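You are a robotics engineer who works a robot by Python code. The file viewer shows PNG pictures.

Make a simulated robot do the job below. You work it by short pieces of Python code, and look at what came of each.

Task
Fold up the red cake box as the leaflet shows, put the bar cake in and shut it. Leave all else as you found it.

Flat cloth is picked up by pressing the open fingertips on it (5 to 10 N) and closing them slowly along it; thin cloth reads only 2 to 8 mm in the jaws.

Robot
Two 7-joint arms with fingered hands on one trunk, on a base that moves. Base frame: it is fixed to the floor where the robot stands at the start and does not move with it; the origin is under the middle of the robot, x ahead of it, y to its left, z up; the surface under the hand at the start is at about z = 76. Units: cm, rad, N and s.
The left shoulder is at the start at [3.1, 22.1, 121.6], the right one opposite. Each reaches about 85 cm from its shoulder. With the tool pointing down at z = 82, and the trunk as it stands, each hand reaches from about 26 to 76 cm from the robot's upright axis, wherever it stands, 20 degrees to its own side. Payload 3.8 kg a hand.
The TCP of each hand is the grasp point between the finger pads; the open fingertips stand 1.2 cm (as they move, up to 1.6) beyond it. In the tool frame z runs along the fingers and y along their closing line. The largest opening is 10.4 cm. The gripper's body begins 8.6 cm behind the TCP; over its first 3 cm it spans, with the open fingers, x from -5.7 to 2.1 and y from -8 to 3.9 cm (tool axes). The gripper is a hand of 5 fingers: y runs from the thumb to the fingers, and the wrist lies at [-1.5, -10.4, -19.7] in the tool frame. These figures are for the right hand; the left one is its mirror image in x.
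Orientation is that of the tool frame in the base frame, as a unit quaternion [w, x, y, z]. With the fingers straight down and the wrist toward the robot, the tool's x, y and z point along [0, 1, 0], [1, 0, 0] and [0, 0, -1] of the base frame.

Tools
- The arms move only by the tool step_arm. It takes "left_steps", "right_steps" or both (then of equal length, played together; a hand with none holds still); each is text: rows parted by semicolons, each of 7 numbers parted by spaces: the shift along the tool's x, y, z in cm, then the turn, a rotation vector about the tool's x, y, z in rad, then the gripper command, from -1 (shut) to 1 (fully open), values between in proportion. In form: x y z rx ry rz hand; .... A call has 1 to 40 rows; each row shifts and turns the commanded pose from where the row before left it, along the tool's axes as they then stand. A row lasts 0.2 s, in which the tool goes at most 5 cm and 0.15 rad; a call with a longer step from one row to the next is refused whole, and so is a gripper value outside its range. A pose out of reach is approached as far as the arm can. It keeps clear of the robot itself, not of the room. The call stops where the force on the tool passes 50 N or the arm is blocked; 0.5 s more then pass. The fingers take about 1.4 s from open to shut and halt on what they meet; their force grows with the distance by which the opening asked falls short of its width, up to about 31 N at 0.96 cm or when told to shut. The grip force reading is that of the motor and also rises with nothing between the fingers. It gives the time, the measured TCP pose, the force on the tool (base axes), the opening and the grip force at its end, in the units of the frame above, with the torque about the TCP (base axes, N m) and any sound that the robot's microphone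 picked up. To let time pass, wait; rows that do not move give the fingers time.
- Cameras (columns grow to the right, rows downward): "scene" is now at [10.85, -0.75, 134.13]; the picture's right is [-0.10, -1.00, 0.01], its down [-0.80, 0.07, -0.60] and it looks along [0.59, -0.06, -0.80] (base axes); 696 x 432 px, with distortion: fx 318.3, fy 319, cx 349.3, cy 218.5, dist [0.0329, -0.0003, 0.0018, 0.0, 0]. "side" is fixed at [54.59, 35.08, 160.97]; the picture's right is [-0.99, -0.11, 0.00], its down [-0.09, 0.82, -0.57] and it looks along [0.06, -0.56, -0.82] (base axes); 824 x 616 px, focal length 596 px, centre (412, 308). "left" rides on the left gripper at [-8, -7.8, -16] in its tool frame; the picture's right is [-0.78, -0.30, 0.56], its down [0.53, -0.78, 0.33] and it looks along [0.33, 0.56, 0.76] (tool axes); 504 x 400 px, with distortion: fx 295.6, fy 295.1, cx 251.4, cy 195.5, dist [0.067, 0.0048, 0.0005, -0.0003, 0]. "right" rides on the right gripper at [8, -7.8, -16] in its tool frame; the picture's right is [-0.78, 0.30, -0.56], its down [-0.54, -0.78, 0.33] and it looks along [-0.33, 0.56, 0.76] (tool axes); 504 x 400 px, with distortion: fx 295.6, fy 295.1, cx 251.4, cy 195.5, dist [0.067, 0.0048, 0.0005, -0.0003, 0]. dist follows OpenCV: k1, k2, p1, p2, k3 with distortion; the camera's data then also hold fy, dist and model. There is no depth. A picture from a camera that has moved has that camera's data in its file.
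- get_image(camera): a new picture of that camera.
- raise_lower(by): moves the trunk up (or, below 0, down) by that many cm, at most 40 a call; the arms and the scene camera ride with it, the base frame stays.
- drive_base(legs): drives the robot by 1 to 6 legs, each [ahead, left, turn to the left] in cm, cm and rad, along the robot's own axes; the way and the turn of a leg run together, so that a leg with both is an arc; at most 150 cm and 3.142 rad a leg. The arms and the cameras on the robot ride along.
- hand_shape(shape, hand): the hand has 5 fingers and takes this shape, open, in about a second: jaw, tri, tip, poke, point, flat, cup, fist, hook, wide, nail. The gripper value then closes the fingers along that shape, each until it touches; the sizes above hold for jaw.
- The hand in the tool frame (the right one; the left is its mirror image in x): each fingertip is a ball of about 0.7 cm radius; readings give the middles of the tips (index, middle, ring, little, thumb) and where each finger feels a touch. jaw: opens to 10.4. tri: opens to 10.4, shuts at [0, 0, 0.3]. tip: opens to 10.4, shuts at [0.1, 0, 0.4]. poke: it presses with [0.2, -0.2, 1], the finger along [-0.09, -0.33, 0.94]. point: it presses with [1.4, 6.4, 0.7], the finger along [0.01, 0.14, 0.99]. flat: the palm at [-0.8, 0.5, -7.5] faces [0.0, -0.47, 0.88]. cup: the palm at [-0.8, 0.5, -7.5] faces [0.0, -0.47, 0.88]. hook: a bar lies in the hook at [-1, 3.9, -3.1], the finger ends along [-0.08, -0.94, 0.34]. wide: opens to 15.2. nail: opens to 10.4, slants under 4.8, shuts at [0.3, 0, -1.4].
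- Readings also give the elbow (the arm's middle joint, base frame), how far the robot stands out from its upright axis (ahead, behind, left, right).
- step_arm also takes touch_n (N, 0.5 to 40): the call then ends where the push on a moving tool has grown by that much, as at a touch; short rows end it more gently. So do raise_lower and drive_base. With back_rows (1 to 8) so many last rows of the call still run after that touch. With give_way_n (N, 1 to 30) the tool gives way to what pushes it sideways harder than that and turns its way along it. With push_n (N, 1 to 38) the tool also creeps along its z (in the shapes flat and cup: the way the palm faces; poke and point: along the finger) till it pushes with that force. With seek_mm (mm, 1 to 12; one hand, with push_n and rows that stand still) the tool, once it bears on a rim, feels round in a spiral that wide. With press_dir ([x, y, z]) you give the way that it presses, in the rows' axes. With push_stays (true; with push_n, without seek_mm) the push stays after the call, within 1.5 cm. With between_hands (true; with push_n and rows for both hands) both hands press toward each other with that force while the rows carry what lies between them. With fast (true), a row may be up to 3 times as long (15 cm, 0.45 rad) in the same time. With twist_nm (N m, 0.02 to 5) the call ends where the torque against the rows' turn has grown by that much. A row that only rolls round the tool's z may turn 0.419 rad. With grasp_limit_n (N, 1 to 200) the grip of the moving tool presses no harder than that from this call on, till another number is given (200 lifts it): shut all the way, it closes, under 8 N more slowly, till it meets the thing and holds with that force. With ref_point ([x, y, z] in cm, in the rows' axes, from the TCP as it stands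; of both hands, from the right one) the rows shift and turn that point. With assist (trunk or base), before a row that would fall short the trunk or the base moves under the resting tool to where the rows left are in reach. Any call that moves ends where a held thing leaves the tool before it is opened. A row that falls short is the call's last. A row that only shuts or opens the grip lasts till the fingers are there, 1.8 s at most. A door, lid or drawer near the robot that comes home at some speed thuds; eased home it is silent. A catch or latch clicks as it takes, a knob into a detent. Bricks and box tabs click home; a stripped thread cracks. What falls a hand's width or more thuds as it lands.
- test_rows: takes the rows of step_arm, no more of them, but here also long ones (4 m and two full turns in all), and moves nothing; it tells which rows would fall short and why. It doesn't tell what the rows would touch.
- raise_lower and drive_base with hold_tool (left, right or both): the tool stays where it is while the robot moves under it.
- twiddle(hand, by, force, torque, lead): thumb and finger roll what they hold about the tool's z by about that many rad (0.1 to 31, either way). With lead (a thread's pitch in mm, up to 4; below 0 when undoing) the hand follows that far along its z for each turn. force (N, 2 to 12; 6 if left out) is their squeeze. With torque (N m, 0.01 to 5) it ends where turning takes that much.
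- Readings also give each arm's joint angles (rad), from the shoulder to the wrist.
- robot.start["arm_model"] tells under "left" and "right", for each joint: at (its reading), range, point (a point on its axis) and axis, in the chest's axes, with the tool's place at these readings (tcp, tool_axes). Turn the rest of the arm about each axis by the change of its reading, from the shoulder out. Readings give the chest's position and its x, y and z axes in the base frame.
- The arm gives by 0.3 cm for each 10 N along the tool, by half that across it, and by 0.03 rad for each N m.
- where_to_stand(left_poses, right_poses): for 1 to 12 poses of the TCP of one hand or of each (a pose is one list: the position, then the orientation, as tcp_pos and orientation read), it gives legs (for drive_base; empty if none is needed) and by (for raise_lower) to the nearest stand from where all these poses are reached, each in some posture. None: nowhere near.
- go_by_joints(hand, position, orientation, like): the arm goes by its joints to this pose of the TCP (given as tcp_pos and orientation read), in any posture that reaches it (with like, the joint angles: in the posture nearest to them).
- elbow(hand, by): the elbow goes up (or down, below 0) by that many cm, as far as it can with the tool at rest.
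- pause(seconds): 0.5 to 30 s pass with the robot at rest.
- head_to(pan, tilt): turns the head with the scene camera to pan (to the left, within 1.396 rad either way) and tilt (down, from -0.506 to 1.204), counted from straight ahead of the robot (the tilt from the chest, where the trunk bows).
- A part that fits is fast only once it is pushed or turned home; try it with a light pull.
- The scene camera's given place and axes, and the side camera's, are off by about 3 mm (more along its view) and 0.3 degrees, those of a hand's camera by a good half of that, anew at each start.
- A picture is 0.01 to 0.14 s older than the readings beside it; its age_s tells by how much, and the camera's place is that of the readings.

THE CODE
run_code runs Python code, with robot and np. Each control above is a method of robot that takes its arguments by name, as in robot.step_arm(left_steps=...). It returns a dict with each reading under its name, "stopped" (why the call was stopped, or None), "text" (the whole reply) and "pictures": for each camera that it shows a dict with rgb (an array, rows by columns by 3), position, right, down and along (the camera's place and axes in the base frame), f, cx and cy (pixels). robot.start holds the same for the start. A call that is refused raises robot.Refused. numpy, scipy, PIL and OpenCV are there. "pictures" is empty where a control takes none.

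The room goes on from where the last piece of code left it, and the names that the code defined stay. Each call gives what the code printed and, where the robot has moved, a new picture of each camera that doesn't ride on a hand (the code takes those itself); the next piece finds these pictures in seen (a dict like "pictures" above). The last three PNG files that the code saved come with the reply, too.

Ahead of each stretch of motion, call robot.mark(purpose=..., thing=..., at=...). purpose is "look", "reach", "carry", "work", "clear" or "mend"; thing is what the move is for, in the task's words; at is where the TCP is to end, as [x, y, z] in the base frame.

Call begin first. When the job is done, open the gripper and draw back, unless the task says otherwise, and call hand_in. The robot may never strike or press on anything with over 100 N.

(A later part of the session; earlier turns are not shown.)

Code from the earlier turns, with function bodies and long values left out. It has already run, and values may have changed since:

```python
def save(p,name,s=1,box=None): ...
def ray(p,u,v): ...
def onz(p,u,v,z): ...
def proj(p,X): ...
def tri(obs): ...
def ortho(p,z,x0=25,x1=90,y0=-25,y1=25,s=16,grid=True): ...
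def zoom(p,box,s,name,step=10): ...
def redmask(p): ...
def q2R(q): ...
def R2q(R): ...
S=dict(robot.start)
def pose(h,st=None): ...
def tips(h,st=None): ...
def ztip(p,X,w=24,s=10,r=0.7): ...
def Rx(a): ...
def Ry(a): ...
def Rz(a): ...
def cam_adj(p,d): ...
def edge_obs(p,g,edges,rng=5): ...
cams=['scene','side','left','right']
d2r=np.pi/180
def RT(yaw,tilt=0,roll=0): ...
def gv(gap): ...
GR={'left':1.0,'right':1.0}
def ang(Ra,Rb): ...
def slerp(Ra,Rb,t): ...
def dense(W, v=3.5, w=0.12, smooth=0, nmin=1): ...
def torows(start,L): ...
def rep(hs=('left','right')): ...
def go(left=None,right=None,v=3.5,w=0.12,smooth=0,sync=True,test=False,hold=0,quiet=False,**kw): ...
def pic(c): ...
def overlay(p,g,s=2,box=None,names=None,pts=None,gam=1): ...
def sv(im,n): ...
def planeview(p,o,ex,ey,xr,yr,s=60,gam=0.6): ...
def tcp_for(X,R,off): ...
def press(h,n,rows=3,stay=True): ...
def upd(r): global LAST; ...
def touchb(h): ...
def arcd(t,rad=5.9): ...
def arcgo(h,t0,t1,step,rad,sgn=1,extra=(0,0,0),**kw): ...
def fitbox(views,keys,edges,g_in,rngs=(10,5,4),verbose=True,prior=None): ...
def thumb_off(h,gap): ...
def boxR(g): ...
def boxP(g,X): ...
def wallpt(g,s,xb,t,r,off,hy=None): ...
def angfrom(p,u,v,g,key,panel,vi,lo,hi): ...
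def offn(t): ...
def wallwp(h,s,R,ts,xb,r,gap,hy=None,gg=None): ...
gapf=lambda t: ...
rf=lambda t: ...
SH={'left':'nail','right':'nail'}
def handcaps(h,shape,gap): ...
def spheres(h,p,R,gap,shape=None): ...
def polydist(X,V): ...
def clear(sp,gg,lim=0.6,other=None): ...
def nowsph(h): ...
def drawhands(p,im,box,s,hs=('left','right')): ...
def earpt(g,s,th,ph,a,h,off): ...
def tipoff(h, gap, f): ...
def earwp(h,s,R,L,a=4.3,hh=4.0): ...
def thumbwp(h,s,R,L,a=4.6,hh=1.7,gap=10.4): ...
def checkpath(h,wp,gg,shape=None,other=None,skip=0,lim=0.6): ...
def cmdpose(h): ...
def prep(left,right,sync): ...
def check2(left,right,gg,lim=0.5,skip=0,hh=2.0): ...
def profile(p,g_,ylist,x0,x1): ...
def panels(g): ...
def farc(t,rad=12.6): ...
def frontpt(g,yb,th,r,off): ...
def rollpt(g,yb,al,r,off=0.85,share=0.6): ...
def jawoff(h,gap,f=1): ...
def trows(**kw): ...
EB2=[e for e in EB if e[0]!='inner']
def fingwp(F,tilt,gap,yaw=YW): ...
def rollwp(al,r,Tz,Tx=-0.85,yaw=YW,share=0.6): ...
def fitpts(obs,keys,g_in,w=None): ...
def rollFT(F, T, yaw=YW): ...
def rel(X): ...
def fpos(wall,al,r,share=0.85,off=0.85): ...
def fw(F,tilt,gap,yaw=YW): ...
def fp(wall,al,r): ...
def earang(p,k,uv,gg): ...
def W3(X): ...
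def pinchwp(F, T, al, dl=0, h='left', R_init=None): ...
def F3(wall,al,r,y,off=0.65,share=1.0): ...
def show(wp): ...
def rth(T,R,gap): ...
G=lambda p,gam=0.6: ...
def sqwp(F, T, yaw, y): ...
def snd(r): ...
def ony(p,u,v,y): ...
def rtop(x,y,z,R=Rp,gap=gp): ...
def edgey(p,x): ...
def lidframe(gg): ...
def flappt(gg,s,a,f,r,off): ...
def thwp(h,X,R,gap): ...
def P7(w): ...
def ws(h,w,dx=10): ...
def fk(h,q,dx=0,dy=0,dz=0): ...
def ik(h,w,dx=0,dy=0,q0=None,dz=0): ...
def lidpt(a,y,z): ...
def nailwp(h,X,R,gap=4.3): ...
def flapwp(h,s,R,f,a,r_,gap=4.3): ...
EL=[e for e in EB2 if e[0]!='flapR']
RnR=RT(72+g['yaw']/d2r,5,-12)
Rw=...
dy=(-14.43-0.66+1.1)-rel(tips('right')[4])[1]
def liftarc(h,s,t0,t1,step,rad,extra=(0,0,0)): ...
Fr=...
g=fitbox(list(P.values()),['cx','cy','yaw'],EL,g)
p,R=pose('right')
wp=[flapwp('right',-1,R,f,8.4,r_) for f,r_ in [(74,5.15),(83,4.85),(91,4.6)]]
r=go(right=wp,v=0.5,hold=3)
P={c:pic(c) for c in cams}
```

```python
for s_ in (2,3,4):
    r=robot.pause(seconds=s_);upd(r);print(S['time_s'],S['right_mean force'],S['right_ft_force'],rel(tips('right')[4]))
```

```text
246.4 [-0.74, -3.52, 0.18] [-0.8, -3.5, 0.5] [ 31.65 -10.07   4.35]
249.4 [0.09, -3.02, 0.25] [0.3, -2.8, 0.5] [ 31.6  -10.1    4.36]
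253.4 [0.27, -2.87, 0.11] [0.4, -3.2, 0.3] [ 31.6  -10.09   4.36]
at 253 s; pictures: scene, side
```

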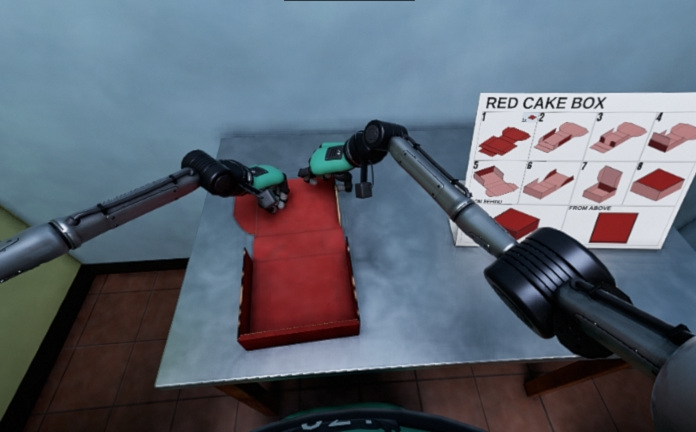

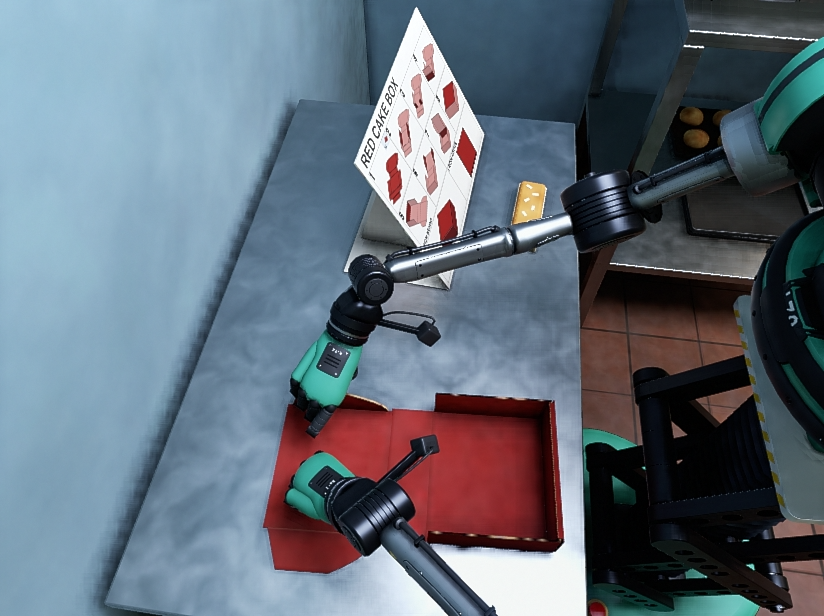

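```python
yb=g['yaw']/d2r
RnL=RT(-72+yb,5,12);RRp=RT(48,2,0)
pl,Rl=pose('left');pr,Rr_=pose('right')
g['fR']=55*d2r
Lw=[(pl+[0,0.2,1.2],Rl,gv(1.6)),(lidpt(7.5,8.5,80.5),slerp(Rl,RnL,0.5),gv(3)),(nailwp('left',lidpt(8.2,15.8,81.5),RnL)[0],RnL,gv(4.3))]
Rw=[(pr+[0,-0.9,0.9],Rr_,gv(4.3)),(pr+[-0.5,-0.6,2.3],slerp(Rr_,RRp,0.3),gv(3.2)),(lidpt(8.0,-4.2,80.3),RRp,gv(0.6))]
Rw2=[(lidpt(8.0,-4.0,76.2),RRp,gv(0.5))]
print(trows(left=Lw,right=Rw,v=2))
check2(Lw,Rw,g,lim=0.3,hh=2.5,skip=1)
print(clear(spheres('right',Rw2[0][0]-[0,0,0.5],RRp,0.5),g,0.8))
spR=spheres('right',Rw2[0][0]-[0,0,0.5],RRp,0.5)
for f in (0,45,92):
    w_=flapwp('left',1,RnL,f,8.2,4.5) if f else nailwp('left',lidpt(8.2,15.3,76.7),RnL);g3=dict(g);g3['fL']=f*d2r
    q,e=ik('left',w_);pts=fk('left',q)[2]
    print(f,clear(spheres('left',w_[0],w_[1],4.3,'nail'),g3,0.5,spR),q.round(2),np.linalg.norm(pts[5]-pts[1]).round(1))
```

```text
7 rows: every row is in reach
{'thumb-lid': 0.04, 'index-lid': 0.01}
0 {'index-lid': 0.0, 'thumb-flapL': 0.04, 'index-flapL': -0.06, 'HH index-index': 6.0} [ 0.83  0.58 -0.93  1.    1.61 -0.8  -1.35] 57.3
45 {'thumb-flapL': -0.01, 'HH index-index': 4.1} [ 0.86  0.61 -0.99  1.09  1.58 -0.78 -1.22] 56.1
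92 {'thumb-flapL': -0.08, 'HH index-index': 1.4} [ 0.92  0.6  -1.06  1.16  1.53 -0.76 -1.08] 55.1
at 253 s; pictures: scene, side
```

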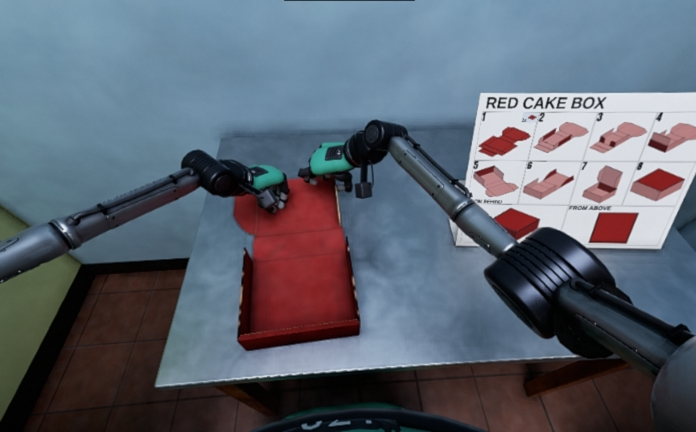

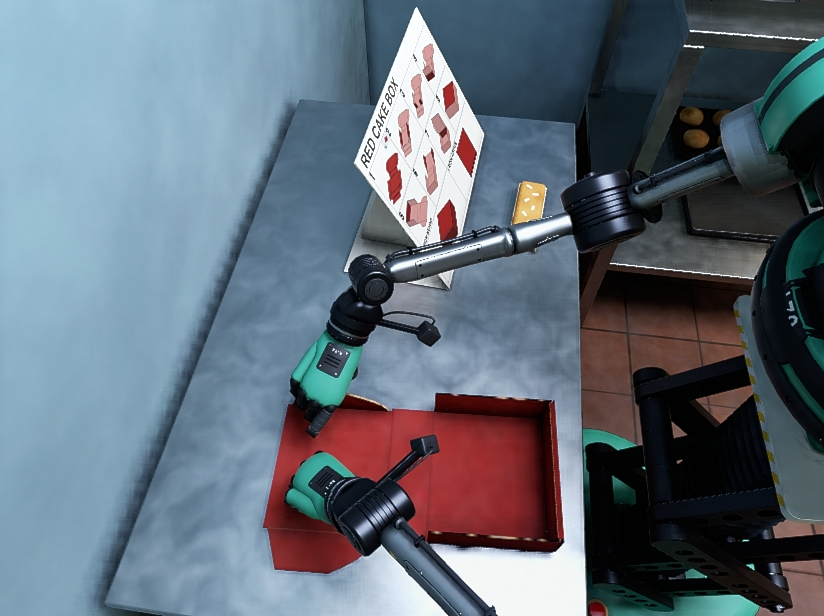

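```python
robot.mark(purpose='clear',thing='right lid flap',at=Rw[1][0].tolist())
r=go(right=[(pr+[0,-1.3,0.2],Rr_,gv(4.3)),(pr+[0,-1.9,1.3],Rr_,gv(4.1)),(pr+[-0.5,-0.6,2.3],slerp(Rr_,RRp,0.3),gv(3.2))],v=1.0,quiet=True)
Rw=[(lidpt(8.0,-5.0,80.3),slerp(Rr_,RRp,0.7),gv(1.5)),(lidpt(8.0,-5.0,78),RRp,gv(0.5)),(lidpt(8.0,-5.0,76.1),RRp,gv(0.5))]
robot.mark(purpose='reach',thing='lid (hold down) and left lid flap',at=Lw[-1][0].tolist())
r=go(left=Lw,right=Rw,v=1.8,sync='cmd',quiet=True)
r=robot.hand_shape(shape='nail',hand='left');upd(r);SH['left']='nail';GR['left']=1.0
robot.mark(purpose='work',thing='lid of the cake box, hold it down',at=(Rw[-1][0]-[0,0,0.5]).tolist())
r=press('right',31,rows=6)
P={c:pic(c) for c in cams}
EL=[e for e in EB2 if e[0]!='flapR']
g=fitbox(list(P.values()),['cx','cy','yaw'],EL,g)
g=fitbox(list(P.values()),['fR'],[('flapR',k) for k in (1,2,3,4)],g,rngs=(10,6,4))
sv(overlay(P['left'],g,2,gam=0.7),'a.png');sv(overlay(P['scene'],g,5,(220,140,420,290),gam=0.7),'b.png')
```

```text
t 261.4 stopped: None {'right_touch': [[0.81, 0.68, -1.21], None, None, None, [0.03, -0.71, -1.34]]}
  left tcp [69.55, 20.15, 79.89] F [1.0, -0.5, 0.1] gap 9.68 0.0 thumb [67.55 25.7  79.26] index [71.49 14.78 80.02]
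  right tcp [69.79, 2.39, 75.15] F [0.9, -1.0, 25.3] gap 0.76 9.5 thumb [69.12  2.15 77.12] index [69.72  3.1  76.96]
fit 14.9 [23, 24, 21, 10] {'cx': 46.47, 'cy': 5.91, 'yaw': 2.58}
fit 1.9 [0, 11, 0, 0] {'fR': 64.98}
at 263 s; pictures: scene, side, a.png, b.png
```

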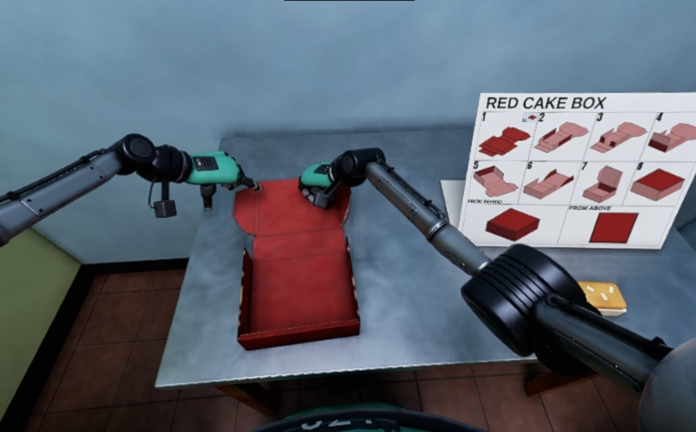

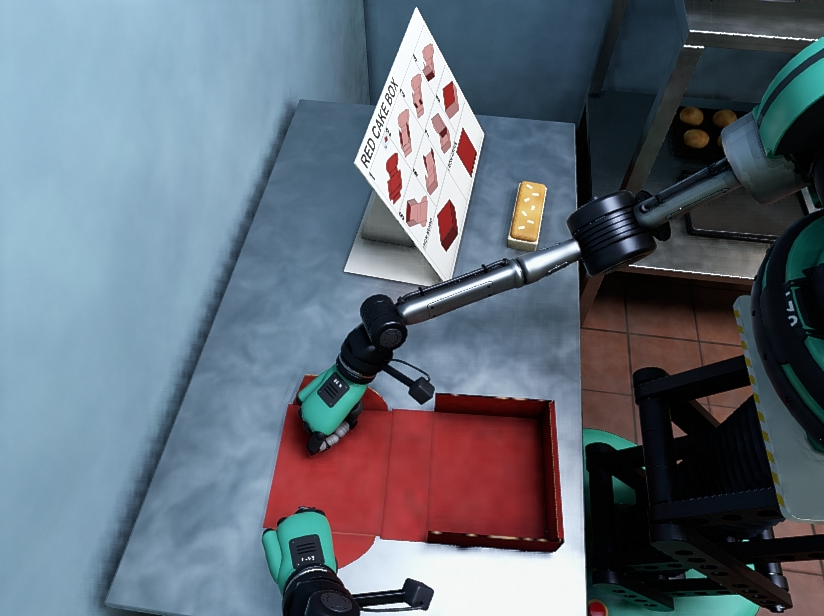

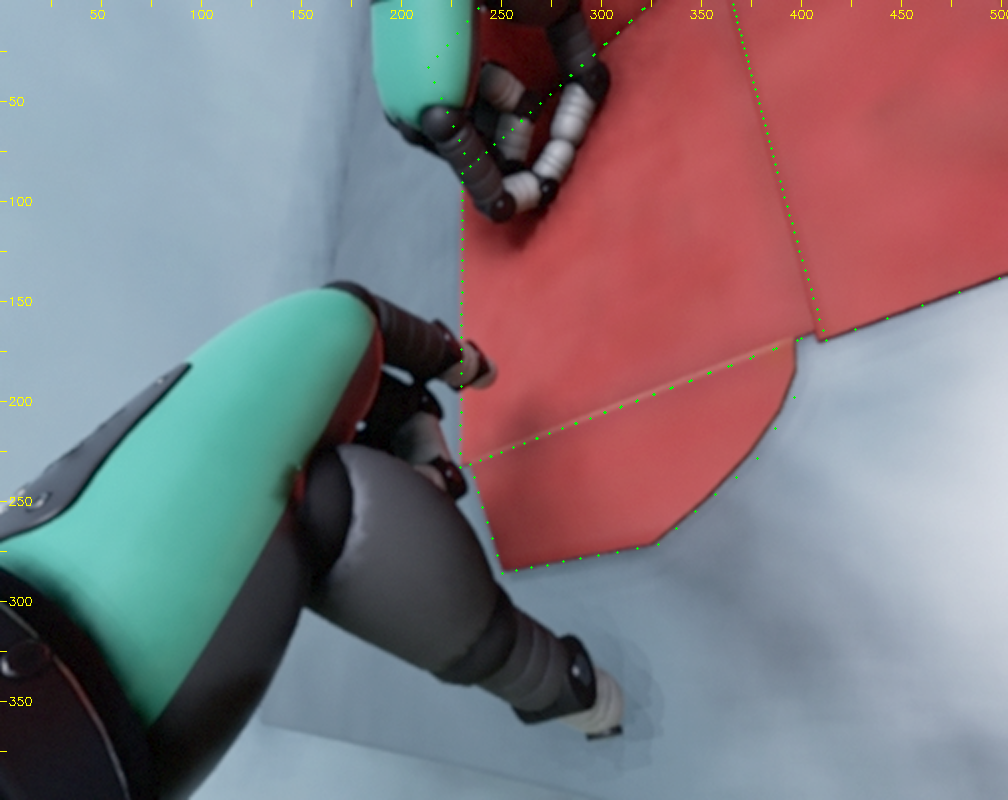

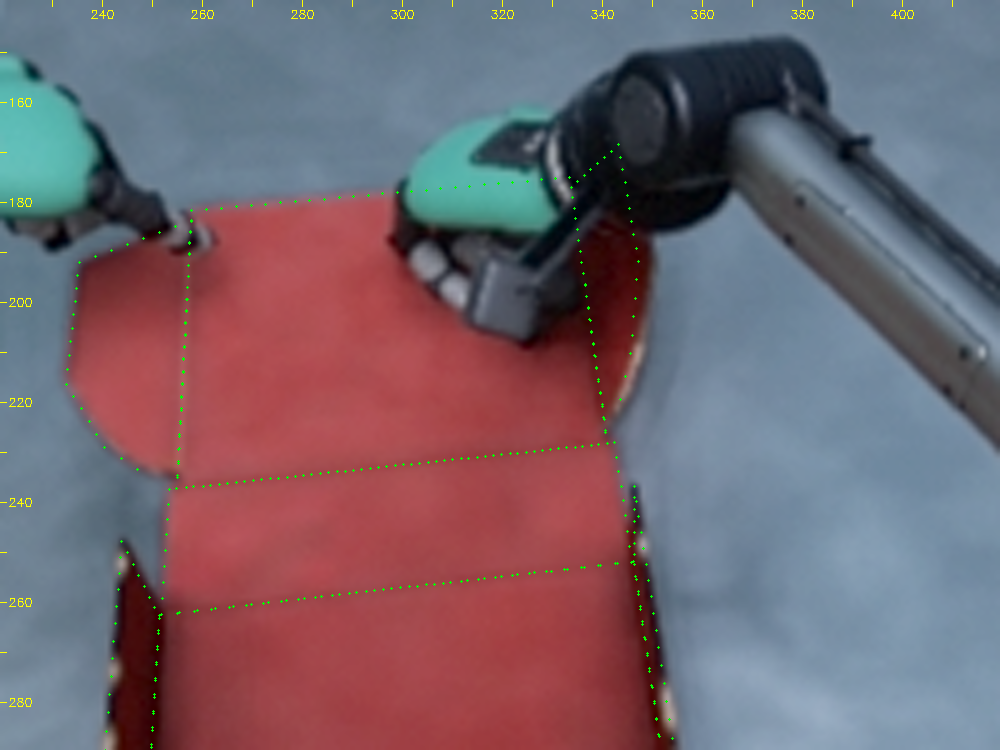

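```python
g['fR']=60*d2r
RnL=RT(-72+g['yaw']/d2r,5,12)
Lw=[nailwp('left',lidpt(8.3,15.8,79.0),RnL),nailwp('left',lidpt(8.3,15.55,77.15),RnL)]
robot.mark(purpose='reach',thing='edge of the left lid flap',at=(Lw[-1][0]-[0,0,0.45]).tolist())
r=go(left=Lw,v=[1.2,0.9],hold=1)
p,R=pose('left')
r=go(left=[(p+[0,0,-0.9],)],v=0.2,touch_n=2.5,quiet=True);touchb('left');print(rel(tips('left')[4]),S['right_ft_force'])
g=fitbox([pic(c) for c in cams],['cx','cy','yaw'],EL,g)
p,R=pose('left');dy=(14.43+0.66-1.2)-rel(tips('left')[4])[1];print(dy)
robot.mark(purpose='work',thing='left lid flap: nail under its edge',at=(p+[0,-0.6,0]).tolist())
r=go(left=[(p+boxR(g)@[0.15,dy,0],)],v=0.25,push_n=3.5,hold=2);touchb('left');print(rel(tips('left')[4]),S['left_fingertips'][4]);snd(r)
sv(overlay(pic('left'),g,5,(170,150,380,350),gam=0.7),'a.png')
```

```text
t 266.2 stopped: None {'right_touch': [[0.65, 0.64, -1.2], None, None, None, [0.01, -0.63, -1.3]]}
  left tcp [70.08, 19.9, 75.89] F [0.0, -0.6, -0.6] gap 4.33 0.0 thumb [68.59 22.61 76.99] index [70.7  17.19 77.49]
  right tcp [69.76, 2.44, 75.12] F [-0.7, -1.8, 30.2] gap 0.81 9.0 thumb [69.13  1.95 77.06] index [69.63  3.04 77.  ]
   touch left 0 base [70.59 17.35 76.3 ] rel tip (tool) [-0.41 -0.4   0.82]
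   touch left 4 base [68.67 22.71 76.07] rel tip (tool) [-0.21 -0.26  0.62]
[31.71 15.61  0.54] [0.4, -1.7, 28.5]
fit 7.0 [20, 25, 10, 6] {'cx': 46.45, 'cy': 5.99, 'yaw': 2.43}
-1.6999999999999993
t 269.8 stopped: None {'left_touch': [None, None, None, None, [-0.67, -2.74, -0.66]], 'right_touch': [[0.69, 0.66, -1.18], None, None, None, [0.05, -0.62, -1.3]]}
  left tcp [70.43, 18.98, 75.74] F [-2.4, 12.7, 3.8] gap 4.3 0.1 thumb [68.93 21.81 76.86] index [71.04 16.26 77.31]
  right tcp [69.76, 2.43, 75.11] F [0.3, -4.0, 31.3] gap 0.81 9.1 thumb [69.12  1.95 77.05] index [69.63  3.03 76.99]
   touch left 4 base [68.7  21.29 76.02] rel tip (tool) [-0.57  0.34  0.76]
[31.78 14.85  0.66] [-0.1, -3.08, -1.42]
['left_mean force: [-2.23, 11.76, 4.09]', 'right_mean force: [0.7, -4.73, 30.9]']
at 270 s; pictures: scene, side, a.png
```

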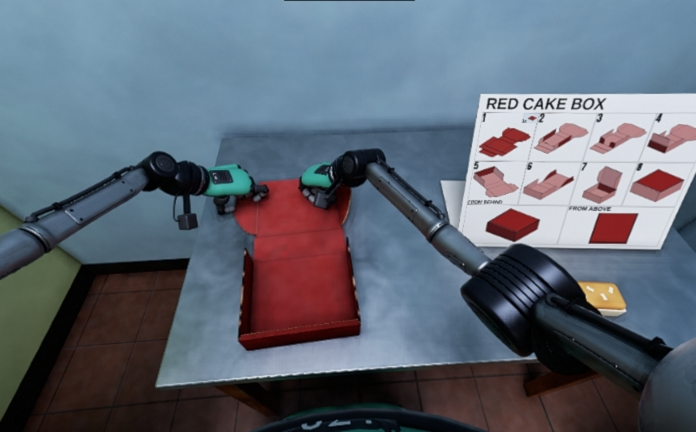

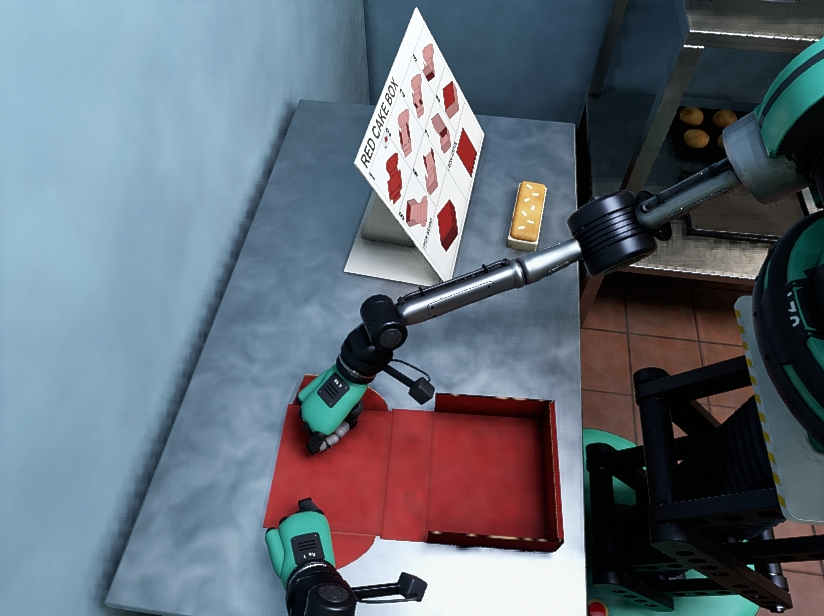

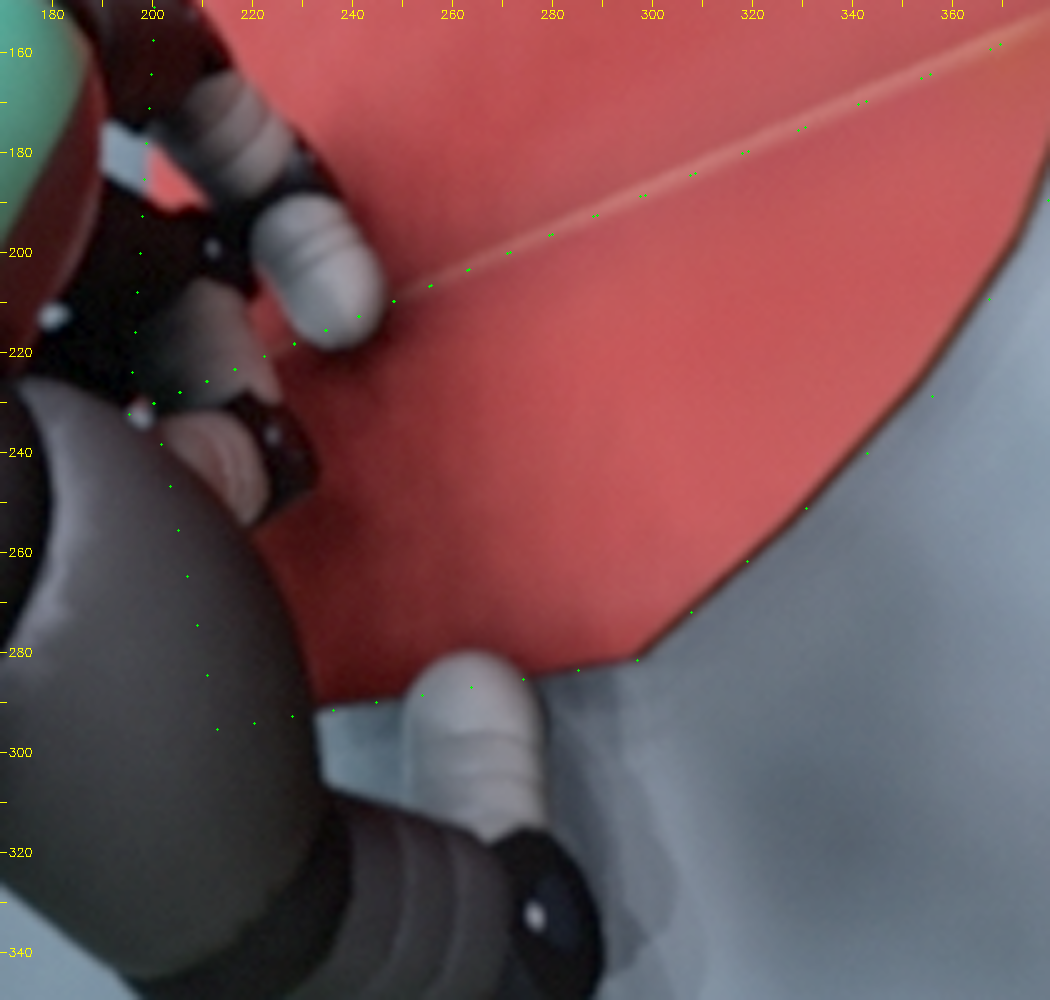

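```python
p,R=pose('left')
robot.mark(purpose='work',thing='left lid flap: fold up',at=(p+[0,-2.6,4.0]).tolist())
r=go(left=[(p+boxR(g)@[0.1,-0.6,0],)],v=0.2,quiet=True);print(S['left_ft_force'],S['right_ft_force'])
def ex_(Fr,t,want=17): 
    d=float(np.clip((want-Fr)*0.05,-0.1,0.35));return (0,-d*np.cos(t*d2r),-d*np.sin(t*d2r))
Fr=liftarc('left',1,0,12,3,4.9,ex_(S['left_ft_force'][1],0,19))
if Fr>8: Fr=liftarc('left',1,12,32,4,4.5,ex_(Fr,22))
if Fr>8: Fr=liftarc('left',1,32,57,4.2,4.35,ex_(Fr,45))
rep()
P={c:pic(c) for c in cams}
sv(overlay(P['left'],g,3,(100,100,400,380),gam=0.7),'a.png')
```

```text
[-3.4, 22.2, 4.4] [1.2, -8.7, 31.5]
12 F [ 0.7 21.2  1.3] radial 21.0 tang 3.1 thumb [31.9  14.85  1.55] None
   touch left 4 base [68.93 21.   76.96] rel tip (tool) [-0.56  0.65  0.74]
32 F [-4.2 17.6 10.1] radial 20.3 tang 0.8 thumb [31.74 13.65  3.47] None
   touch left 4 base [68.98 20.02 79.21] rel tip (tool) [-0.27  0.53  0.46]
57 F [-3.7  9.6  7.1] radial 11.2 tang 4.2 thumb [31.8  12.11  4.95] None
   touch left 4 base [69.   18.57 80.62] rel tip (tool) [-0.35  0.4   0.5 ]
t 275.3 stopped: None {'left_touch': [None, None, None, None, [-0.62, -2.51, -1.01]], 'right_touch': [[0.63, 0.54, -1.34], None, None, None, [-0.02, -0.62, -1.35]]}
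  left tcp [70.69, 16.47, 79.96] F [-3.7, 9.6, 7.1] gap 4.32 0.2 thumb [69.06 19.07 81.15] index [71.32 13.75 81.53]
  right tcp [69.79, 2.21, 75.17] F [2.0, -7.2, 30.9] gap 0.76 8.2 thumb [69.16  1.72 77.11] index [69.66  2.81 77.05]
at 275 s; pictures: scene, side, a.png
```

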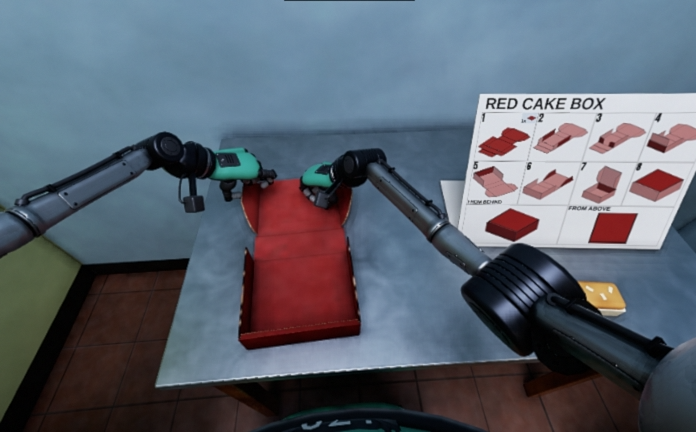

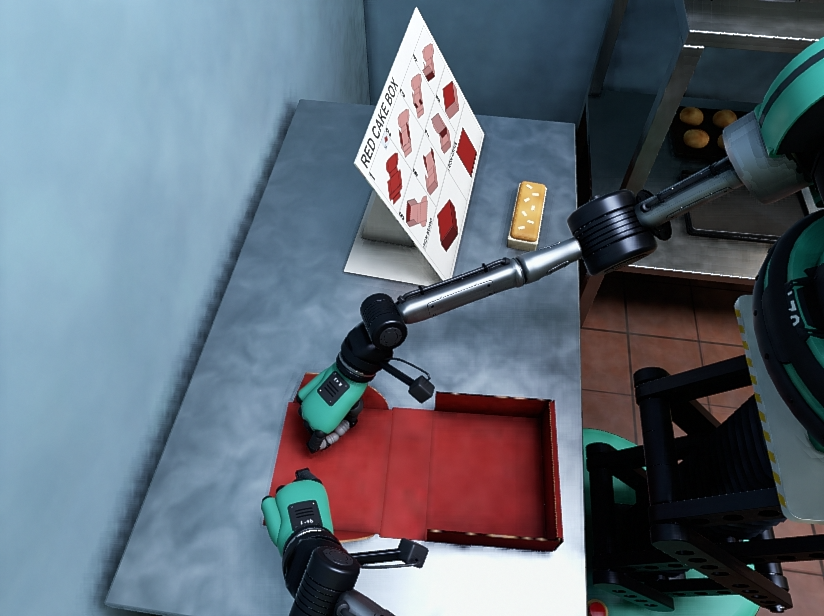

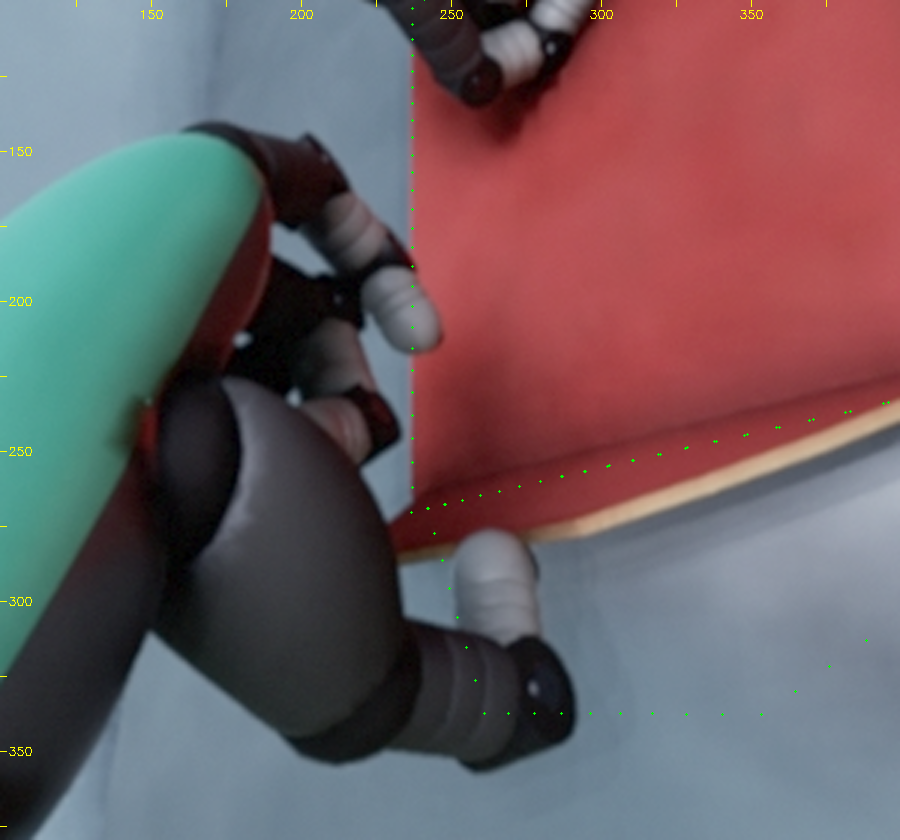

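```python
EL2=[e for e in EB2 if e[0] not in('flapR','flapL')]
g=fitbox(list(P.values()),['cx','cy','yaw'],EL2+[('sideL',1),('sideR',1)],g);t0=rel(tips('left')[4]);print(t0)
p,R=pose('left')
wp=[(p+boxR(g)@[0,y_-t0[1],z_-t0[2]],R,gv(4.3)) for y_,z_ in [(11.75,5.25),(11.1,5.42),(10.45,5.4),(10.3,5.0),(10.4,4.55)]]
robot.mark(purpose='work',thing='left lid flap: fold up',at=wp[-1][0].tolist())
r=go(left=wp,v=0.42,hold=2);touchb('left');snd(r);print(rel(tips('left')[4]))
P={c:pic(c) for c in cams}
g['fL']=92*d2r
sv(overlay(P['left'],g,3,(100,100,400,380),gam=0.7),'a.png');sv(overlay(P['scene'],g,5,(220,140,420,290),gam=0.7),'b.png')
```

```text
fit 7.7 [18, 23, 7, 3] {'cx': 46.51, 'cy': 5.83, 'yaw': 2.0}
[31.64 12.44  4.95]
t 278.0 stopped: None {'left_touch': [None, None, None, None, [-0.6, -2.33, -1.36]], 'right_touch': [[0.66, 0.49, -1.25], None, None, None, [0.02, -0.61, -1.27]]}
  left tcp [70.69, 13.94, 79.21] F [0.3, 3.0, 0.7] gap 4.33 0.1 thumb [69.02 16.64 80.35] index [71.31 11.23 80.8 ]
  right tcp [69.79, 2.23, 75.17] F [-0.1, -8.0, 32.1] gap 0.76 7.9 thumb [69.16  1.74 77.11] index [69.66  2.83 77.05]
   touch left 4 base [69.01 15.89 80.21] rel tip (tool) [-0.31  0.68  0.14]
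['left_mean force: [-0.23, 3.08, 1.99]', 'right_mean force: [0.32, -6.71, 31.43]']
[31.51 10.02  4.15]
at 278 s; pictures: scene, side, a.png, b.png
```

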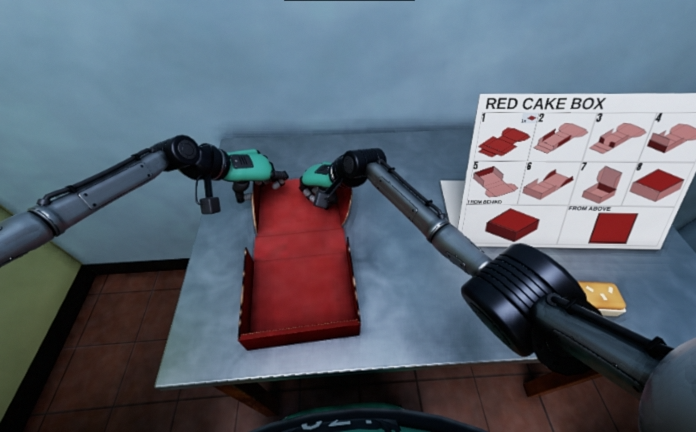

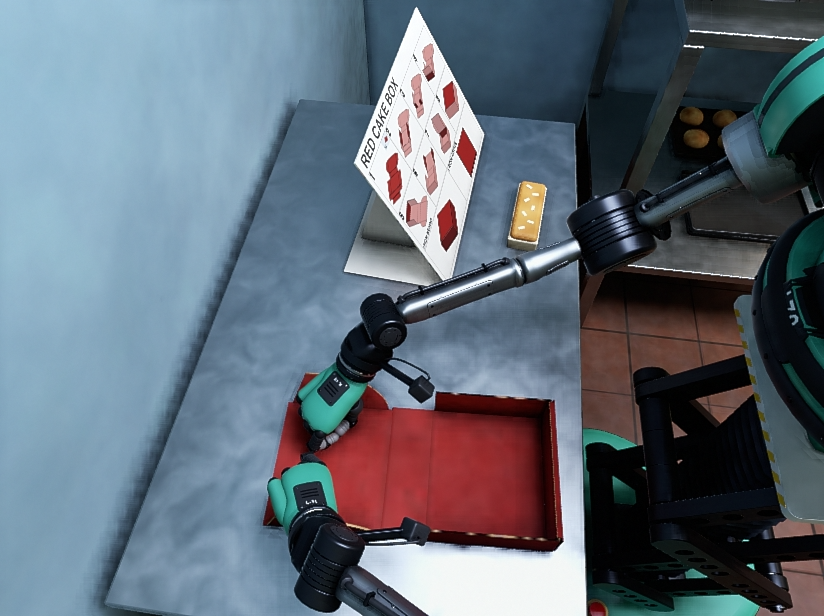

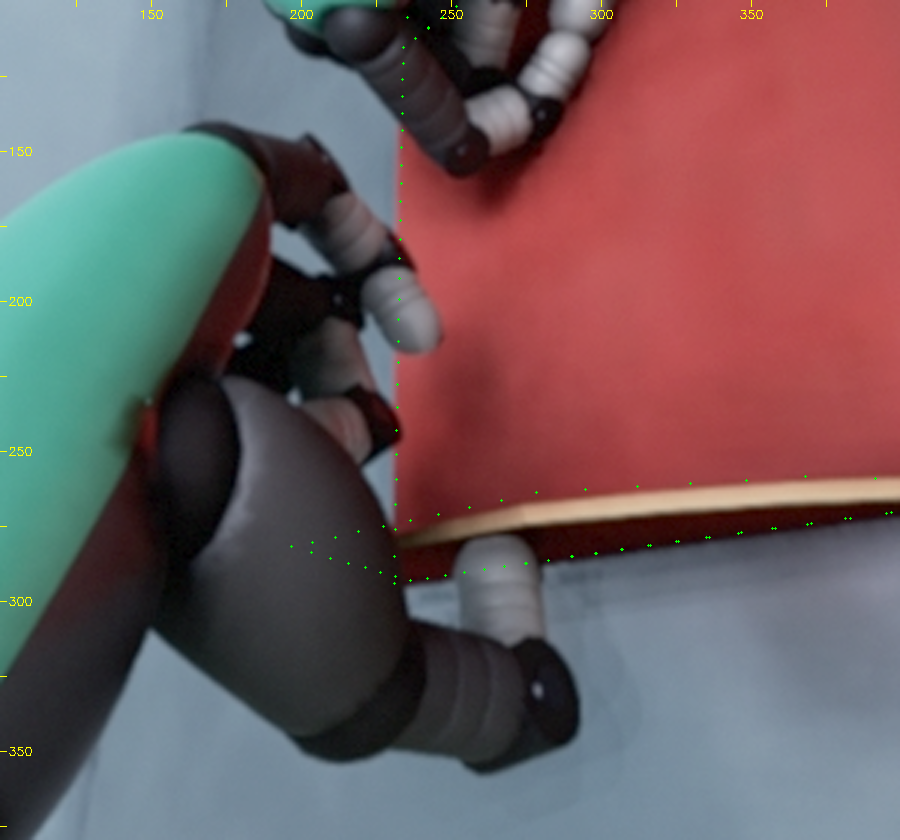

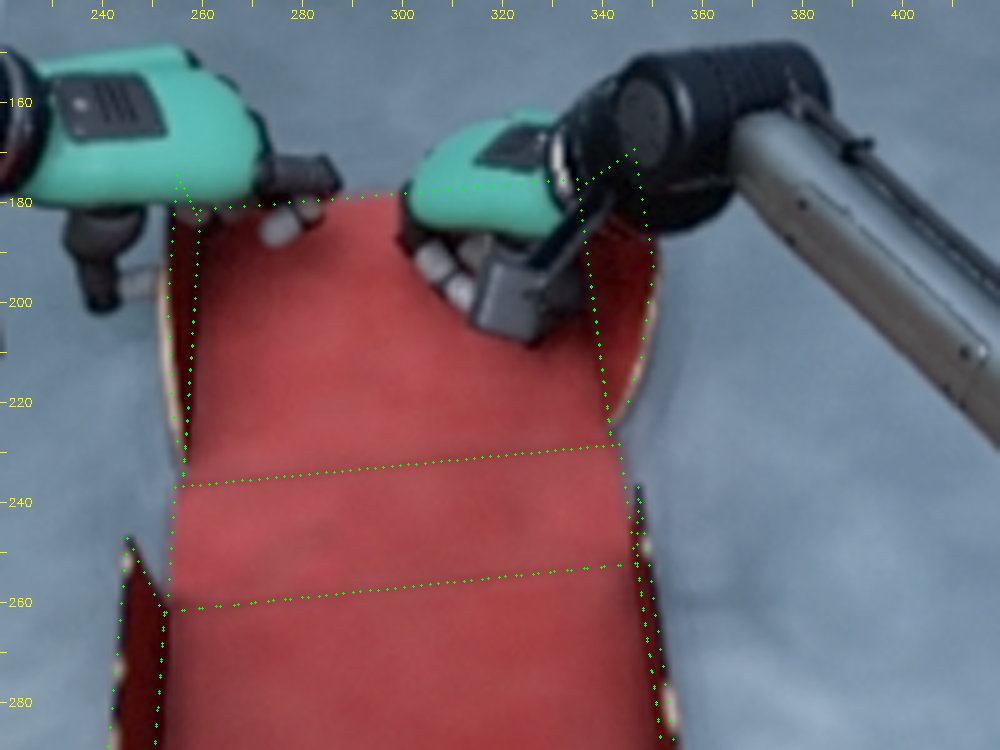

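```python
g=fitbox(list(P.values()),['cx','cy','yaw'],EL2+[('sideL',1),('sideR',1)],g);g['fL']=89*d2r
yb=g['yaw']/d2r
def Ryb(deg): return boxR(g)@Ry(deg*d2r)@boxR(g).T
pin=np.array([-0.2,0,-1.45])
RLq=RT(-82+yb,14,6)
def raisewp(tB,tL,rot,f=70,a=8.0,r_=3.9,gap=-0.6):
    gg=dict(g);gg.update(aB=tB*d2r,aL=tL*d2r,fL=f*d2r);R=Ryb(-rot)@RLq
    return (tcp_for(flappt(gg,1,a,f,r_,0),R,pin),R,-1.0),gg
RRf=RT(68,0,0)
Rfl=(boxP(g,[-2.5,-0.5,75.45]),RRf,gv(0.5))
spR=spheres('right',Rfl[0],RRf,0.5);print('right on floor',clear(spR,g,1.0),ik('right',Rfl))
q=S['left_joint angles']
for tB,tL,rot in [(0,0,0),(20,2,12),(45,3,30),(70,3,52),(90,4,70),(90,15,78),(90,26,85)]:
    w_,gg=raisewp(tB,tL,rot);q,e=ik('left',w_,q0=q);pts=fk('left',q)[2]
    print(tB,tL,w_[0].round(1),round(e,2),q.round(2),'elb',pts[3].round(0),'wr',pts[5].round(0),np.linalg.norm(pts[5]-pts[1]).round(1),clear(spheres('left',w_[0],w_[1],0.2),gg,0.8,spR),clear(spR,gg,2.0))
    pn=panels(gg);print('    flap-wall',[round(float(polydist(np.concatenate([np.linspace(pn['flap'+k][i],pn['flap'+k][i+1],12) for i in range(5)]),pn['side'+k]).min()),2) for k in 'LR'])
```

```text
fit 7.8 [17, 13, 5, 2] {'cx': 46.55, 'cy': 5.77, 'yaw': 2.53}
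right on floor {'thumb-base': -0.17, 'index-base': -0.33} (array([ 0.23295402,  0.3523492 , -0.85405057,  1.85587418,  0.55242338,
       -1.07021959, -0.32951255]), np.float64(7.483427903159317e-05))
0 0 [69.1 17.1 78.5] 0.0 [ 0.93  0.54 -0.98  0.83  1.96 -1.03 -1.63] elb [ 35.  35. 106.] wr [66. 32. 95.] 59.2 {'middle-flapL': -0.33, 'ring-flapL': 0.67, 'thumb-flapL': -0.05, 'index-flapL': -0.04, 'HH index-palm': 18.8} {'middle-base': 1.42, 'thumb-base': -0.17, 'index-base': -0.33, 'thumb-inner': 1.89, 'thumb-strip': 1.92}
    flap-wall [6.85, 6.85]
20 2 [67.  17.  83.4] 0.0 [ 0.79  0.8  -0.94  1.33  1.92 -0.8  -1.55] elb [ 30.  41. 106.] wr [60. 31. 99.] 52.6 {'middle-flapL': -0.52, 'ring-flapL': 0.18, 'thumb-flapL': -0.06, 'index-flapL': -0.05, 'HH index-palm': 16.5} {'middle-base': 1.42, 'thumb-base': -0.17, 'index-base': -0.33, 'thumb-inner': 1.89, 'thumb-strip': 1.92}
    flap-wall [6.39, 6.43]
45 3 [62.6 16.8 87.9] 0.0 [ 0.56  1.06 -0.85  1.78  1.92 -0.46 -1.68] elb [ 23.  46. 108.] wr [ 51.  31. 101.] 43.8 {'middle-flapL': -0.69, 'little-flapL': 0.54, 'ring-flapL': -0.24, 'thumb-flapL': -0.07, 'index-flapL': -0.05, 'HH index-palm': 13.0} {'middle-base': 1.42, 'thumb-base': -0.17, 'index-base': -0.33, 'thumb-inner': 1.89, 'thumb-strip': 1.92}
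    flap-wall [4.09, 4.19]
70 3 [56.8 16.6 90.1] 0.0 [-0.15  0.97 -0.28  2.06  1.98 -0.31 -2.26] elb [ 13.  46. 104.] wr [41. 31. 98.] 37.2 {'middle-flapL': -0.74, 'little-flapL': 0.33, 'ring-flapL': -0.38, 'thumb-flapL': -0.09, 'index-flapL': -0.04, 'HH index-palm': 9.4} {'middle-base': 1.42, 'thumb-base': -0.17, 'index-base': -0.33, 'thumb-inner': 1.89, 'thumb-strip': 1.92}
    flap-wall [1.75, 1.84]
90 4 [51.8 16.4 89.9] 0.0 [-0.49  0.52  0.02  2.09  2.09 -0.58 -2.95] elb [ 3. 37. 99.] wr [35. 30. 93.] 36.3 {'middle-flapL': -0.8, 'little-flapL': 0.12, 'ring-flapL': -0.53, 'thumb-flapL': -0.1, 'index-flapL': -0.03, 'HH index-palm': 6.7} {'middle-base': 1.42, 'thumb-base': -0.17, 'index-base': -0.33, 'thumb-inner': 1.89, 'thumb-strip': 1.92}
    flap-wall [0.85, 0.85]
90 15 [50.4 16.3 89.2] 0.91 [-0.38 -0.25  0.39  2.06  1.57 -1.28 -2.95] elb [ 4. 16. 95.] wr [33. 30. 91.] 37.2 {'middle-flapL': -0.87, 'little-flapL': -0.14, 'ring-flapL': -0.68, 'thumb-flapL': -0.11, 'index-flapL': -0.03, 'HH index-palm': 5.3} {'middle-base': 1.42, 'thumb-base': -0.17, 'index-base': -0.33, 'thumb-inner': 1.89, 'wrist-flapR': 0.24, 'thumb-strip': 1.92}
    flap-wall [0.81, 0.8]
90 26 [49.2 16.2 88.2] 3.65 [-0.37 -0.27  0.43  2.06  1.57 -1.35 -2.95] elb [ 4. 16. 95.] wr [33. 31. 91.] 37.2 {'middle-flapL': -0.93, 'little-flapL': -0.5, 'ring-flapL': -0.81, 'thumb-flapL': -0.12, 'index-flapL': -0.03, 'HH index-palm': 4.0} {'middle-base': 1.42, 'thumb-base': -0.17, 'index-base': -0.33, 'thumb-inner': 1.89, 'wrist-lid': 1.73, 'wrist-flapR': -0.81, 'thumb-strip': 1.92}
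    flap-wall [0.55, 0.63]
at 278 s; pictures: none, as the robot has not moved
```

```python
RLq=RT(-84+yb,20,8)
pin=np.array([0,0,0.3])
def raisewp(tB,tL,rot,f=62,a=8.0,r_=3.6,gr=-1.0):
    gg=dict(g);gg.update(aB=tB*d2r,aL=tL*d2r,fL=f*d2r);R=Ryb(-rot)@RLq
    return (tcp_for(flappt(gg,1,a,f,r_,0),R,pin),R,gr),gg
Rfl=(boxP(g,[-2.5,-1,75.45]),RRf,gv(0.5));spR=spheres('right',Rfl[0],RRf,0.5)
q=S['left_joint angles'];WP=[]
for tB,tL,rot in [(0,0,0),(20,2,9),(45,3,22),(70,3,35),(90,4,46),(90,12,50)]:
    w_,gg=raisewp(tB,tL,rot);q,e=ik('left',w_,q0=q);pts=fk('left',q)[2];WP.append(w_)
    print(tB,tL,w_[0].round(1),round(e,2),q.round(2),'elb',pts[3].round(0),'wr',pts[5].round(0),np.linalg.norm(pts[5]-pts[1]).round(1),{k:v for k,v in clear(spheres('left',w_[0],w_[1],0.2,'jaw'),gg,1.0,spR).items()},{k:v for k,v in clear(spR,gg,2.0).items() if 'base' not in k})
print(trows(left=WP,v=2))
w0=raisewp(0,0,0)
print('open',clear(spheres('left',w0[0][0]+[0,0,2],RLq,10.4,'jaw'),w0[1],1.0,spR))
```

```text
0 0 [68.6 17.8 79.7] 0.0 [ 0.88  0.57 -0.9   0.84  2.04 -1.08 -1.75] elb [ 34.  36. 105.] wr [65. 34. 95.] 59.0 {'middle-flapL': -0.14, 'little-flapL': 0.48, 'ring-flapL': -0.1, 'thumb-flapL': -0.04, 'index-flapL': -0.01, 'HH index-palm': 19.2} {'thumb-inner': 1.89, 'thumb-strip': 1.92}
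20 2 [66.4 17.7 84.5] 0.0 [ 0.74  0.79 -0.85  1.28  2.04 -0.9  -1.68] elb [ 29.  41. 106.] wr [60. 34. 99.] 53.2 {'middle-flapL': -0.26, 'little-flapL': -0.25, 'ring-flapL': -0.4, 'thumb-flapL': -0.05, 'index-flapL': 0.04, 'HH index-palm': 17.2} {'thumb-inner': 1.89, 'thumb-strip': 1.92}
45 3 [61.7 17.5 88.8] 0.0 [ 0.51  1.04 -0.74  1.71  2.08 -0.65 -1.77] elb [ 23.  46. 108.] wr [ 53.  33. 102.] 45.2 {'middle-flapL': -0.38, 'little-flapL': -0.73, 'ring-flapL': -0.71, 'thumb-flapL': -0.08, 'index-flapL': 0.1, 'HH index-palm': 14.3} {'thumb-inner': 1.89, 'thumb-strip': 1.92}
70 3 [55.7 17.3 90.7] 0.0 [ 0.04  1.18 -0.42  2.02  2.22 -0.43 -2.1 ] elb [ 16.  49. 109.] wr [ 44.  33. 101.] 38.1 {'middle-flapL': -0.49, 'little-flapL': -0.8, 'ring-flapL': -0.67, 'thumb-flapL': -0.11, 'index-flapL': 0.15, 'HH index-palm': 11.6} {'thumb-inner': 1.89, 'thumb-strip': 1.92}
90 4 [50.6 17.  90.2] 0.0 [-0.46  0.99 -0.03  2.16  2.2  -0.44 -2.45] elb [  8.  46. 106.] wr [37. 33. 98.] 34.5 {'middle-flapL': -0.56, 'little-flapL': -0.84, 'ring-flapL': -0.76, 'thumb-flapL': -0.14, 'index-flapL': 0.18, 'HH index-palm': 9.3} {'thumb-inner': 1.89, 'thumb-strip': 1.92}
90 12 [49.5 17.  89.6] 0.0 [-0.53  0.89  0.01  2.16  2.2  -0.49 -2.59] elb [  6.  45. 105.] wr [35. 33. 97.] 34.5 {'middle-flapL': -0.59, 'little-flapL': -0.87, 'ring-flapL': -0.68, 'thumb-flapL': -0.16, 'index-flapL': 0.19, 'HH index-palm': 8.5} {'thumb-inner': 1.89, 'wrist-flapR': 0.82, 'thumb-strip': 1.92}
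18 rows: every row is in reach
open {'HH index-palm': 18.5}
at 278 s; pictures: scene, side
```

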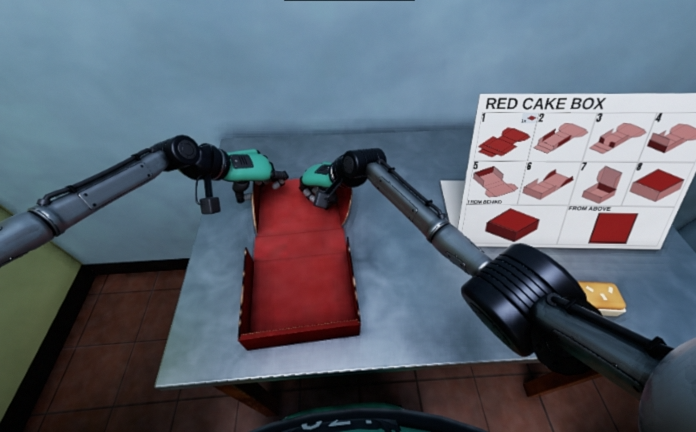

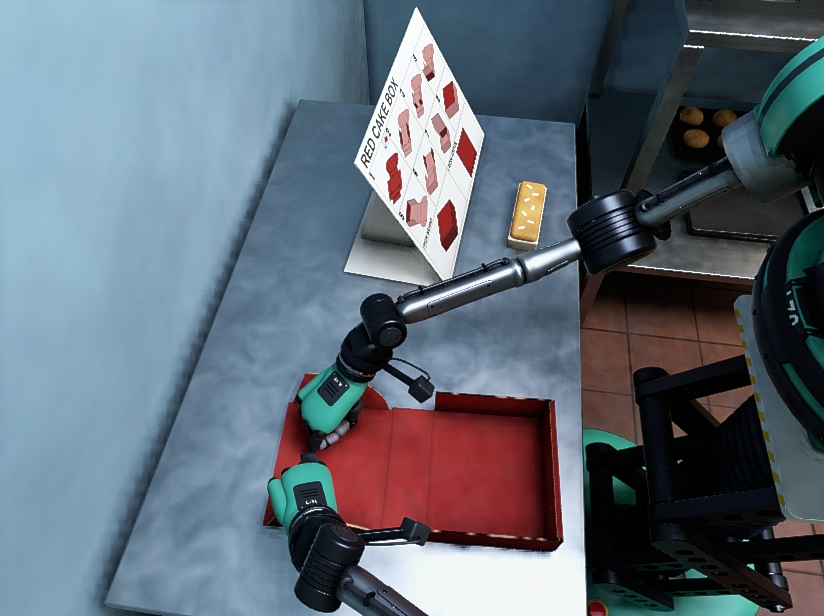

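```python
def raisewp(tB,tL,piv,f=66,a=8.0,r_=3.6,gr=-1.0,yw=-86):
    gg=dict(g);gg.update(aB=tB*d2r,aL=tL*d2r,fL=f*d2r)
    R=Ryb(-(tB+tL))@boxR(g)@RT(yw,88-f,0)
    R=R@Ry(piv*d2r)
    return (tcp_for(flappt(gg,1,a,f,r_,0),R,pin),R,gr),gg
RRf=RT(58,0,0)
Rfl=(boxP(g,[-2.8,-0.3,75.45]),RRf,gv(0.5));spR=spheres('right',Rfl[0],RRf,0.5)
for sg in (1,-1):
    w_,gg=raisewp(0,0,sg*10);print(sg,w_[1][:,2].round(2))
```

```text
1 [ 0.21 -0.35 -0.91]
-1 [-0.13 -0.39 -0.91]
at 278 s; pictures: none, as the robot has not moved
```

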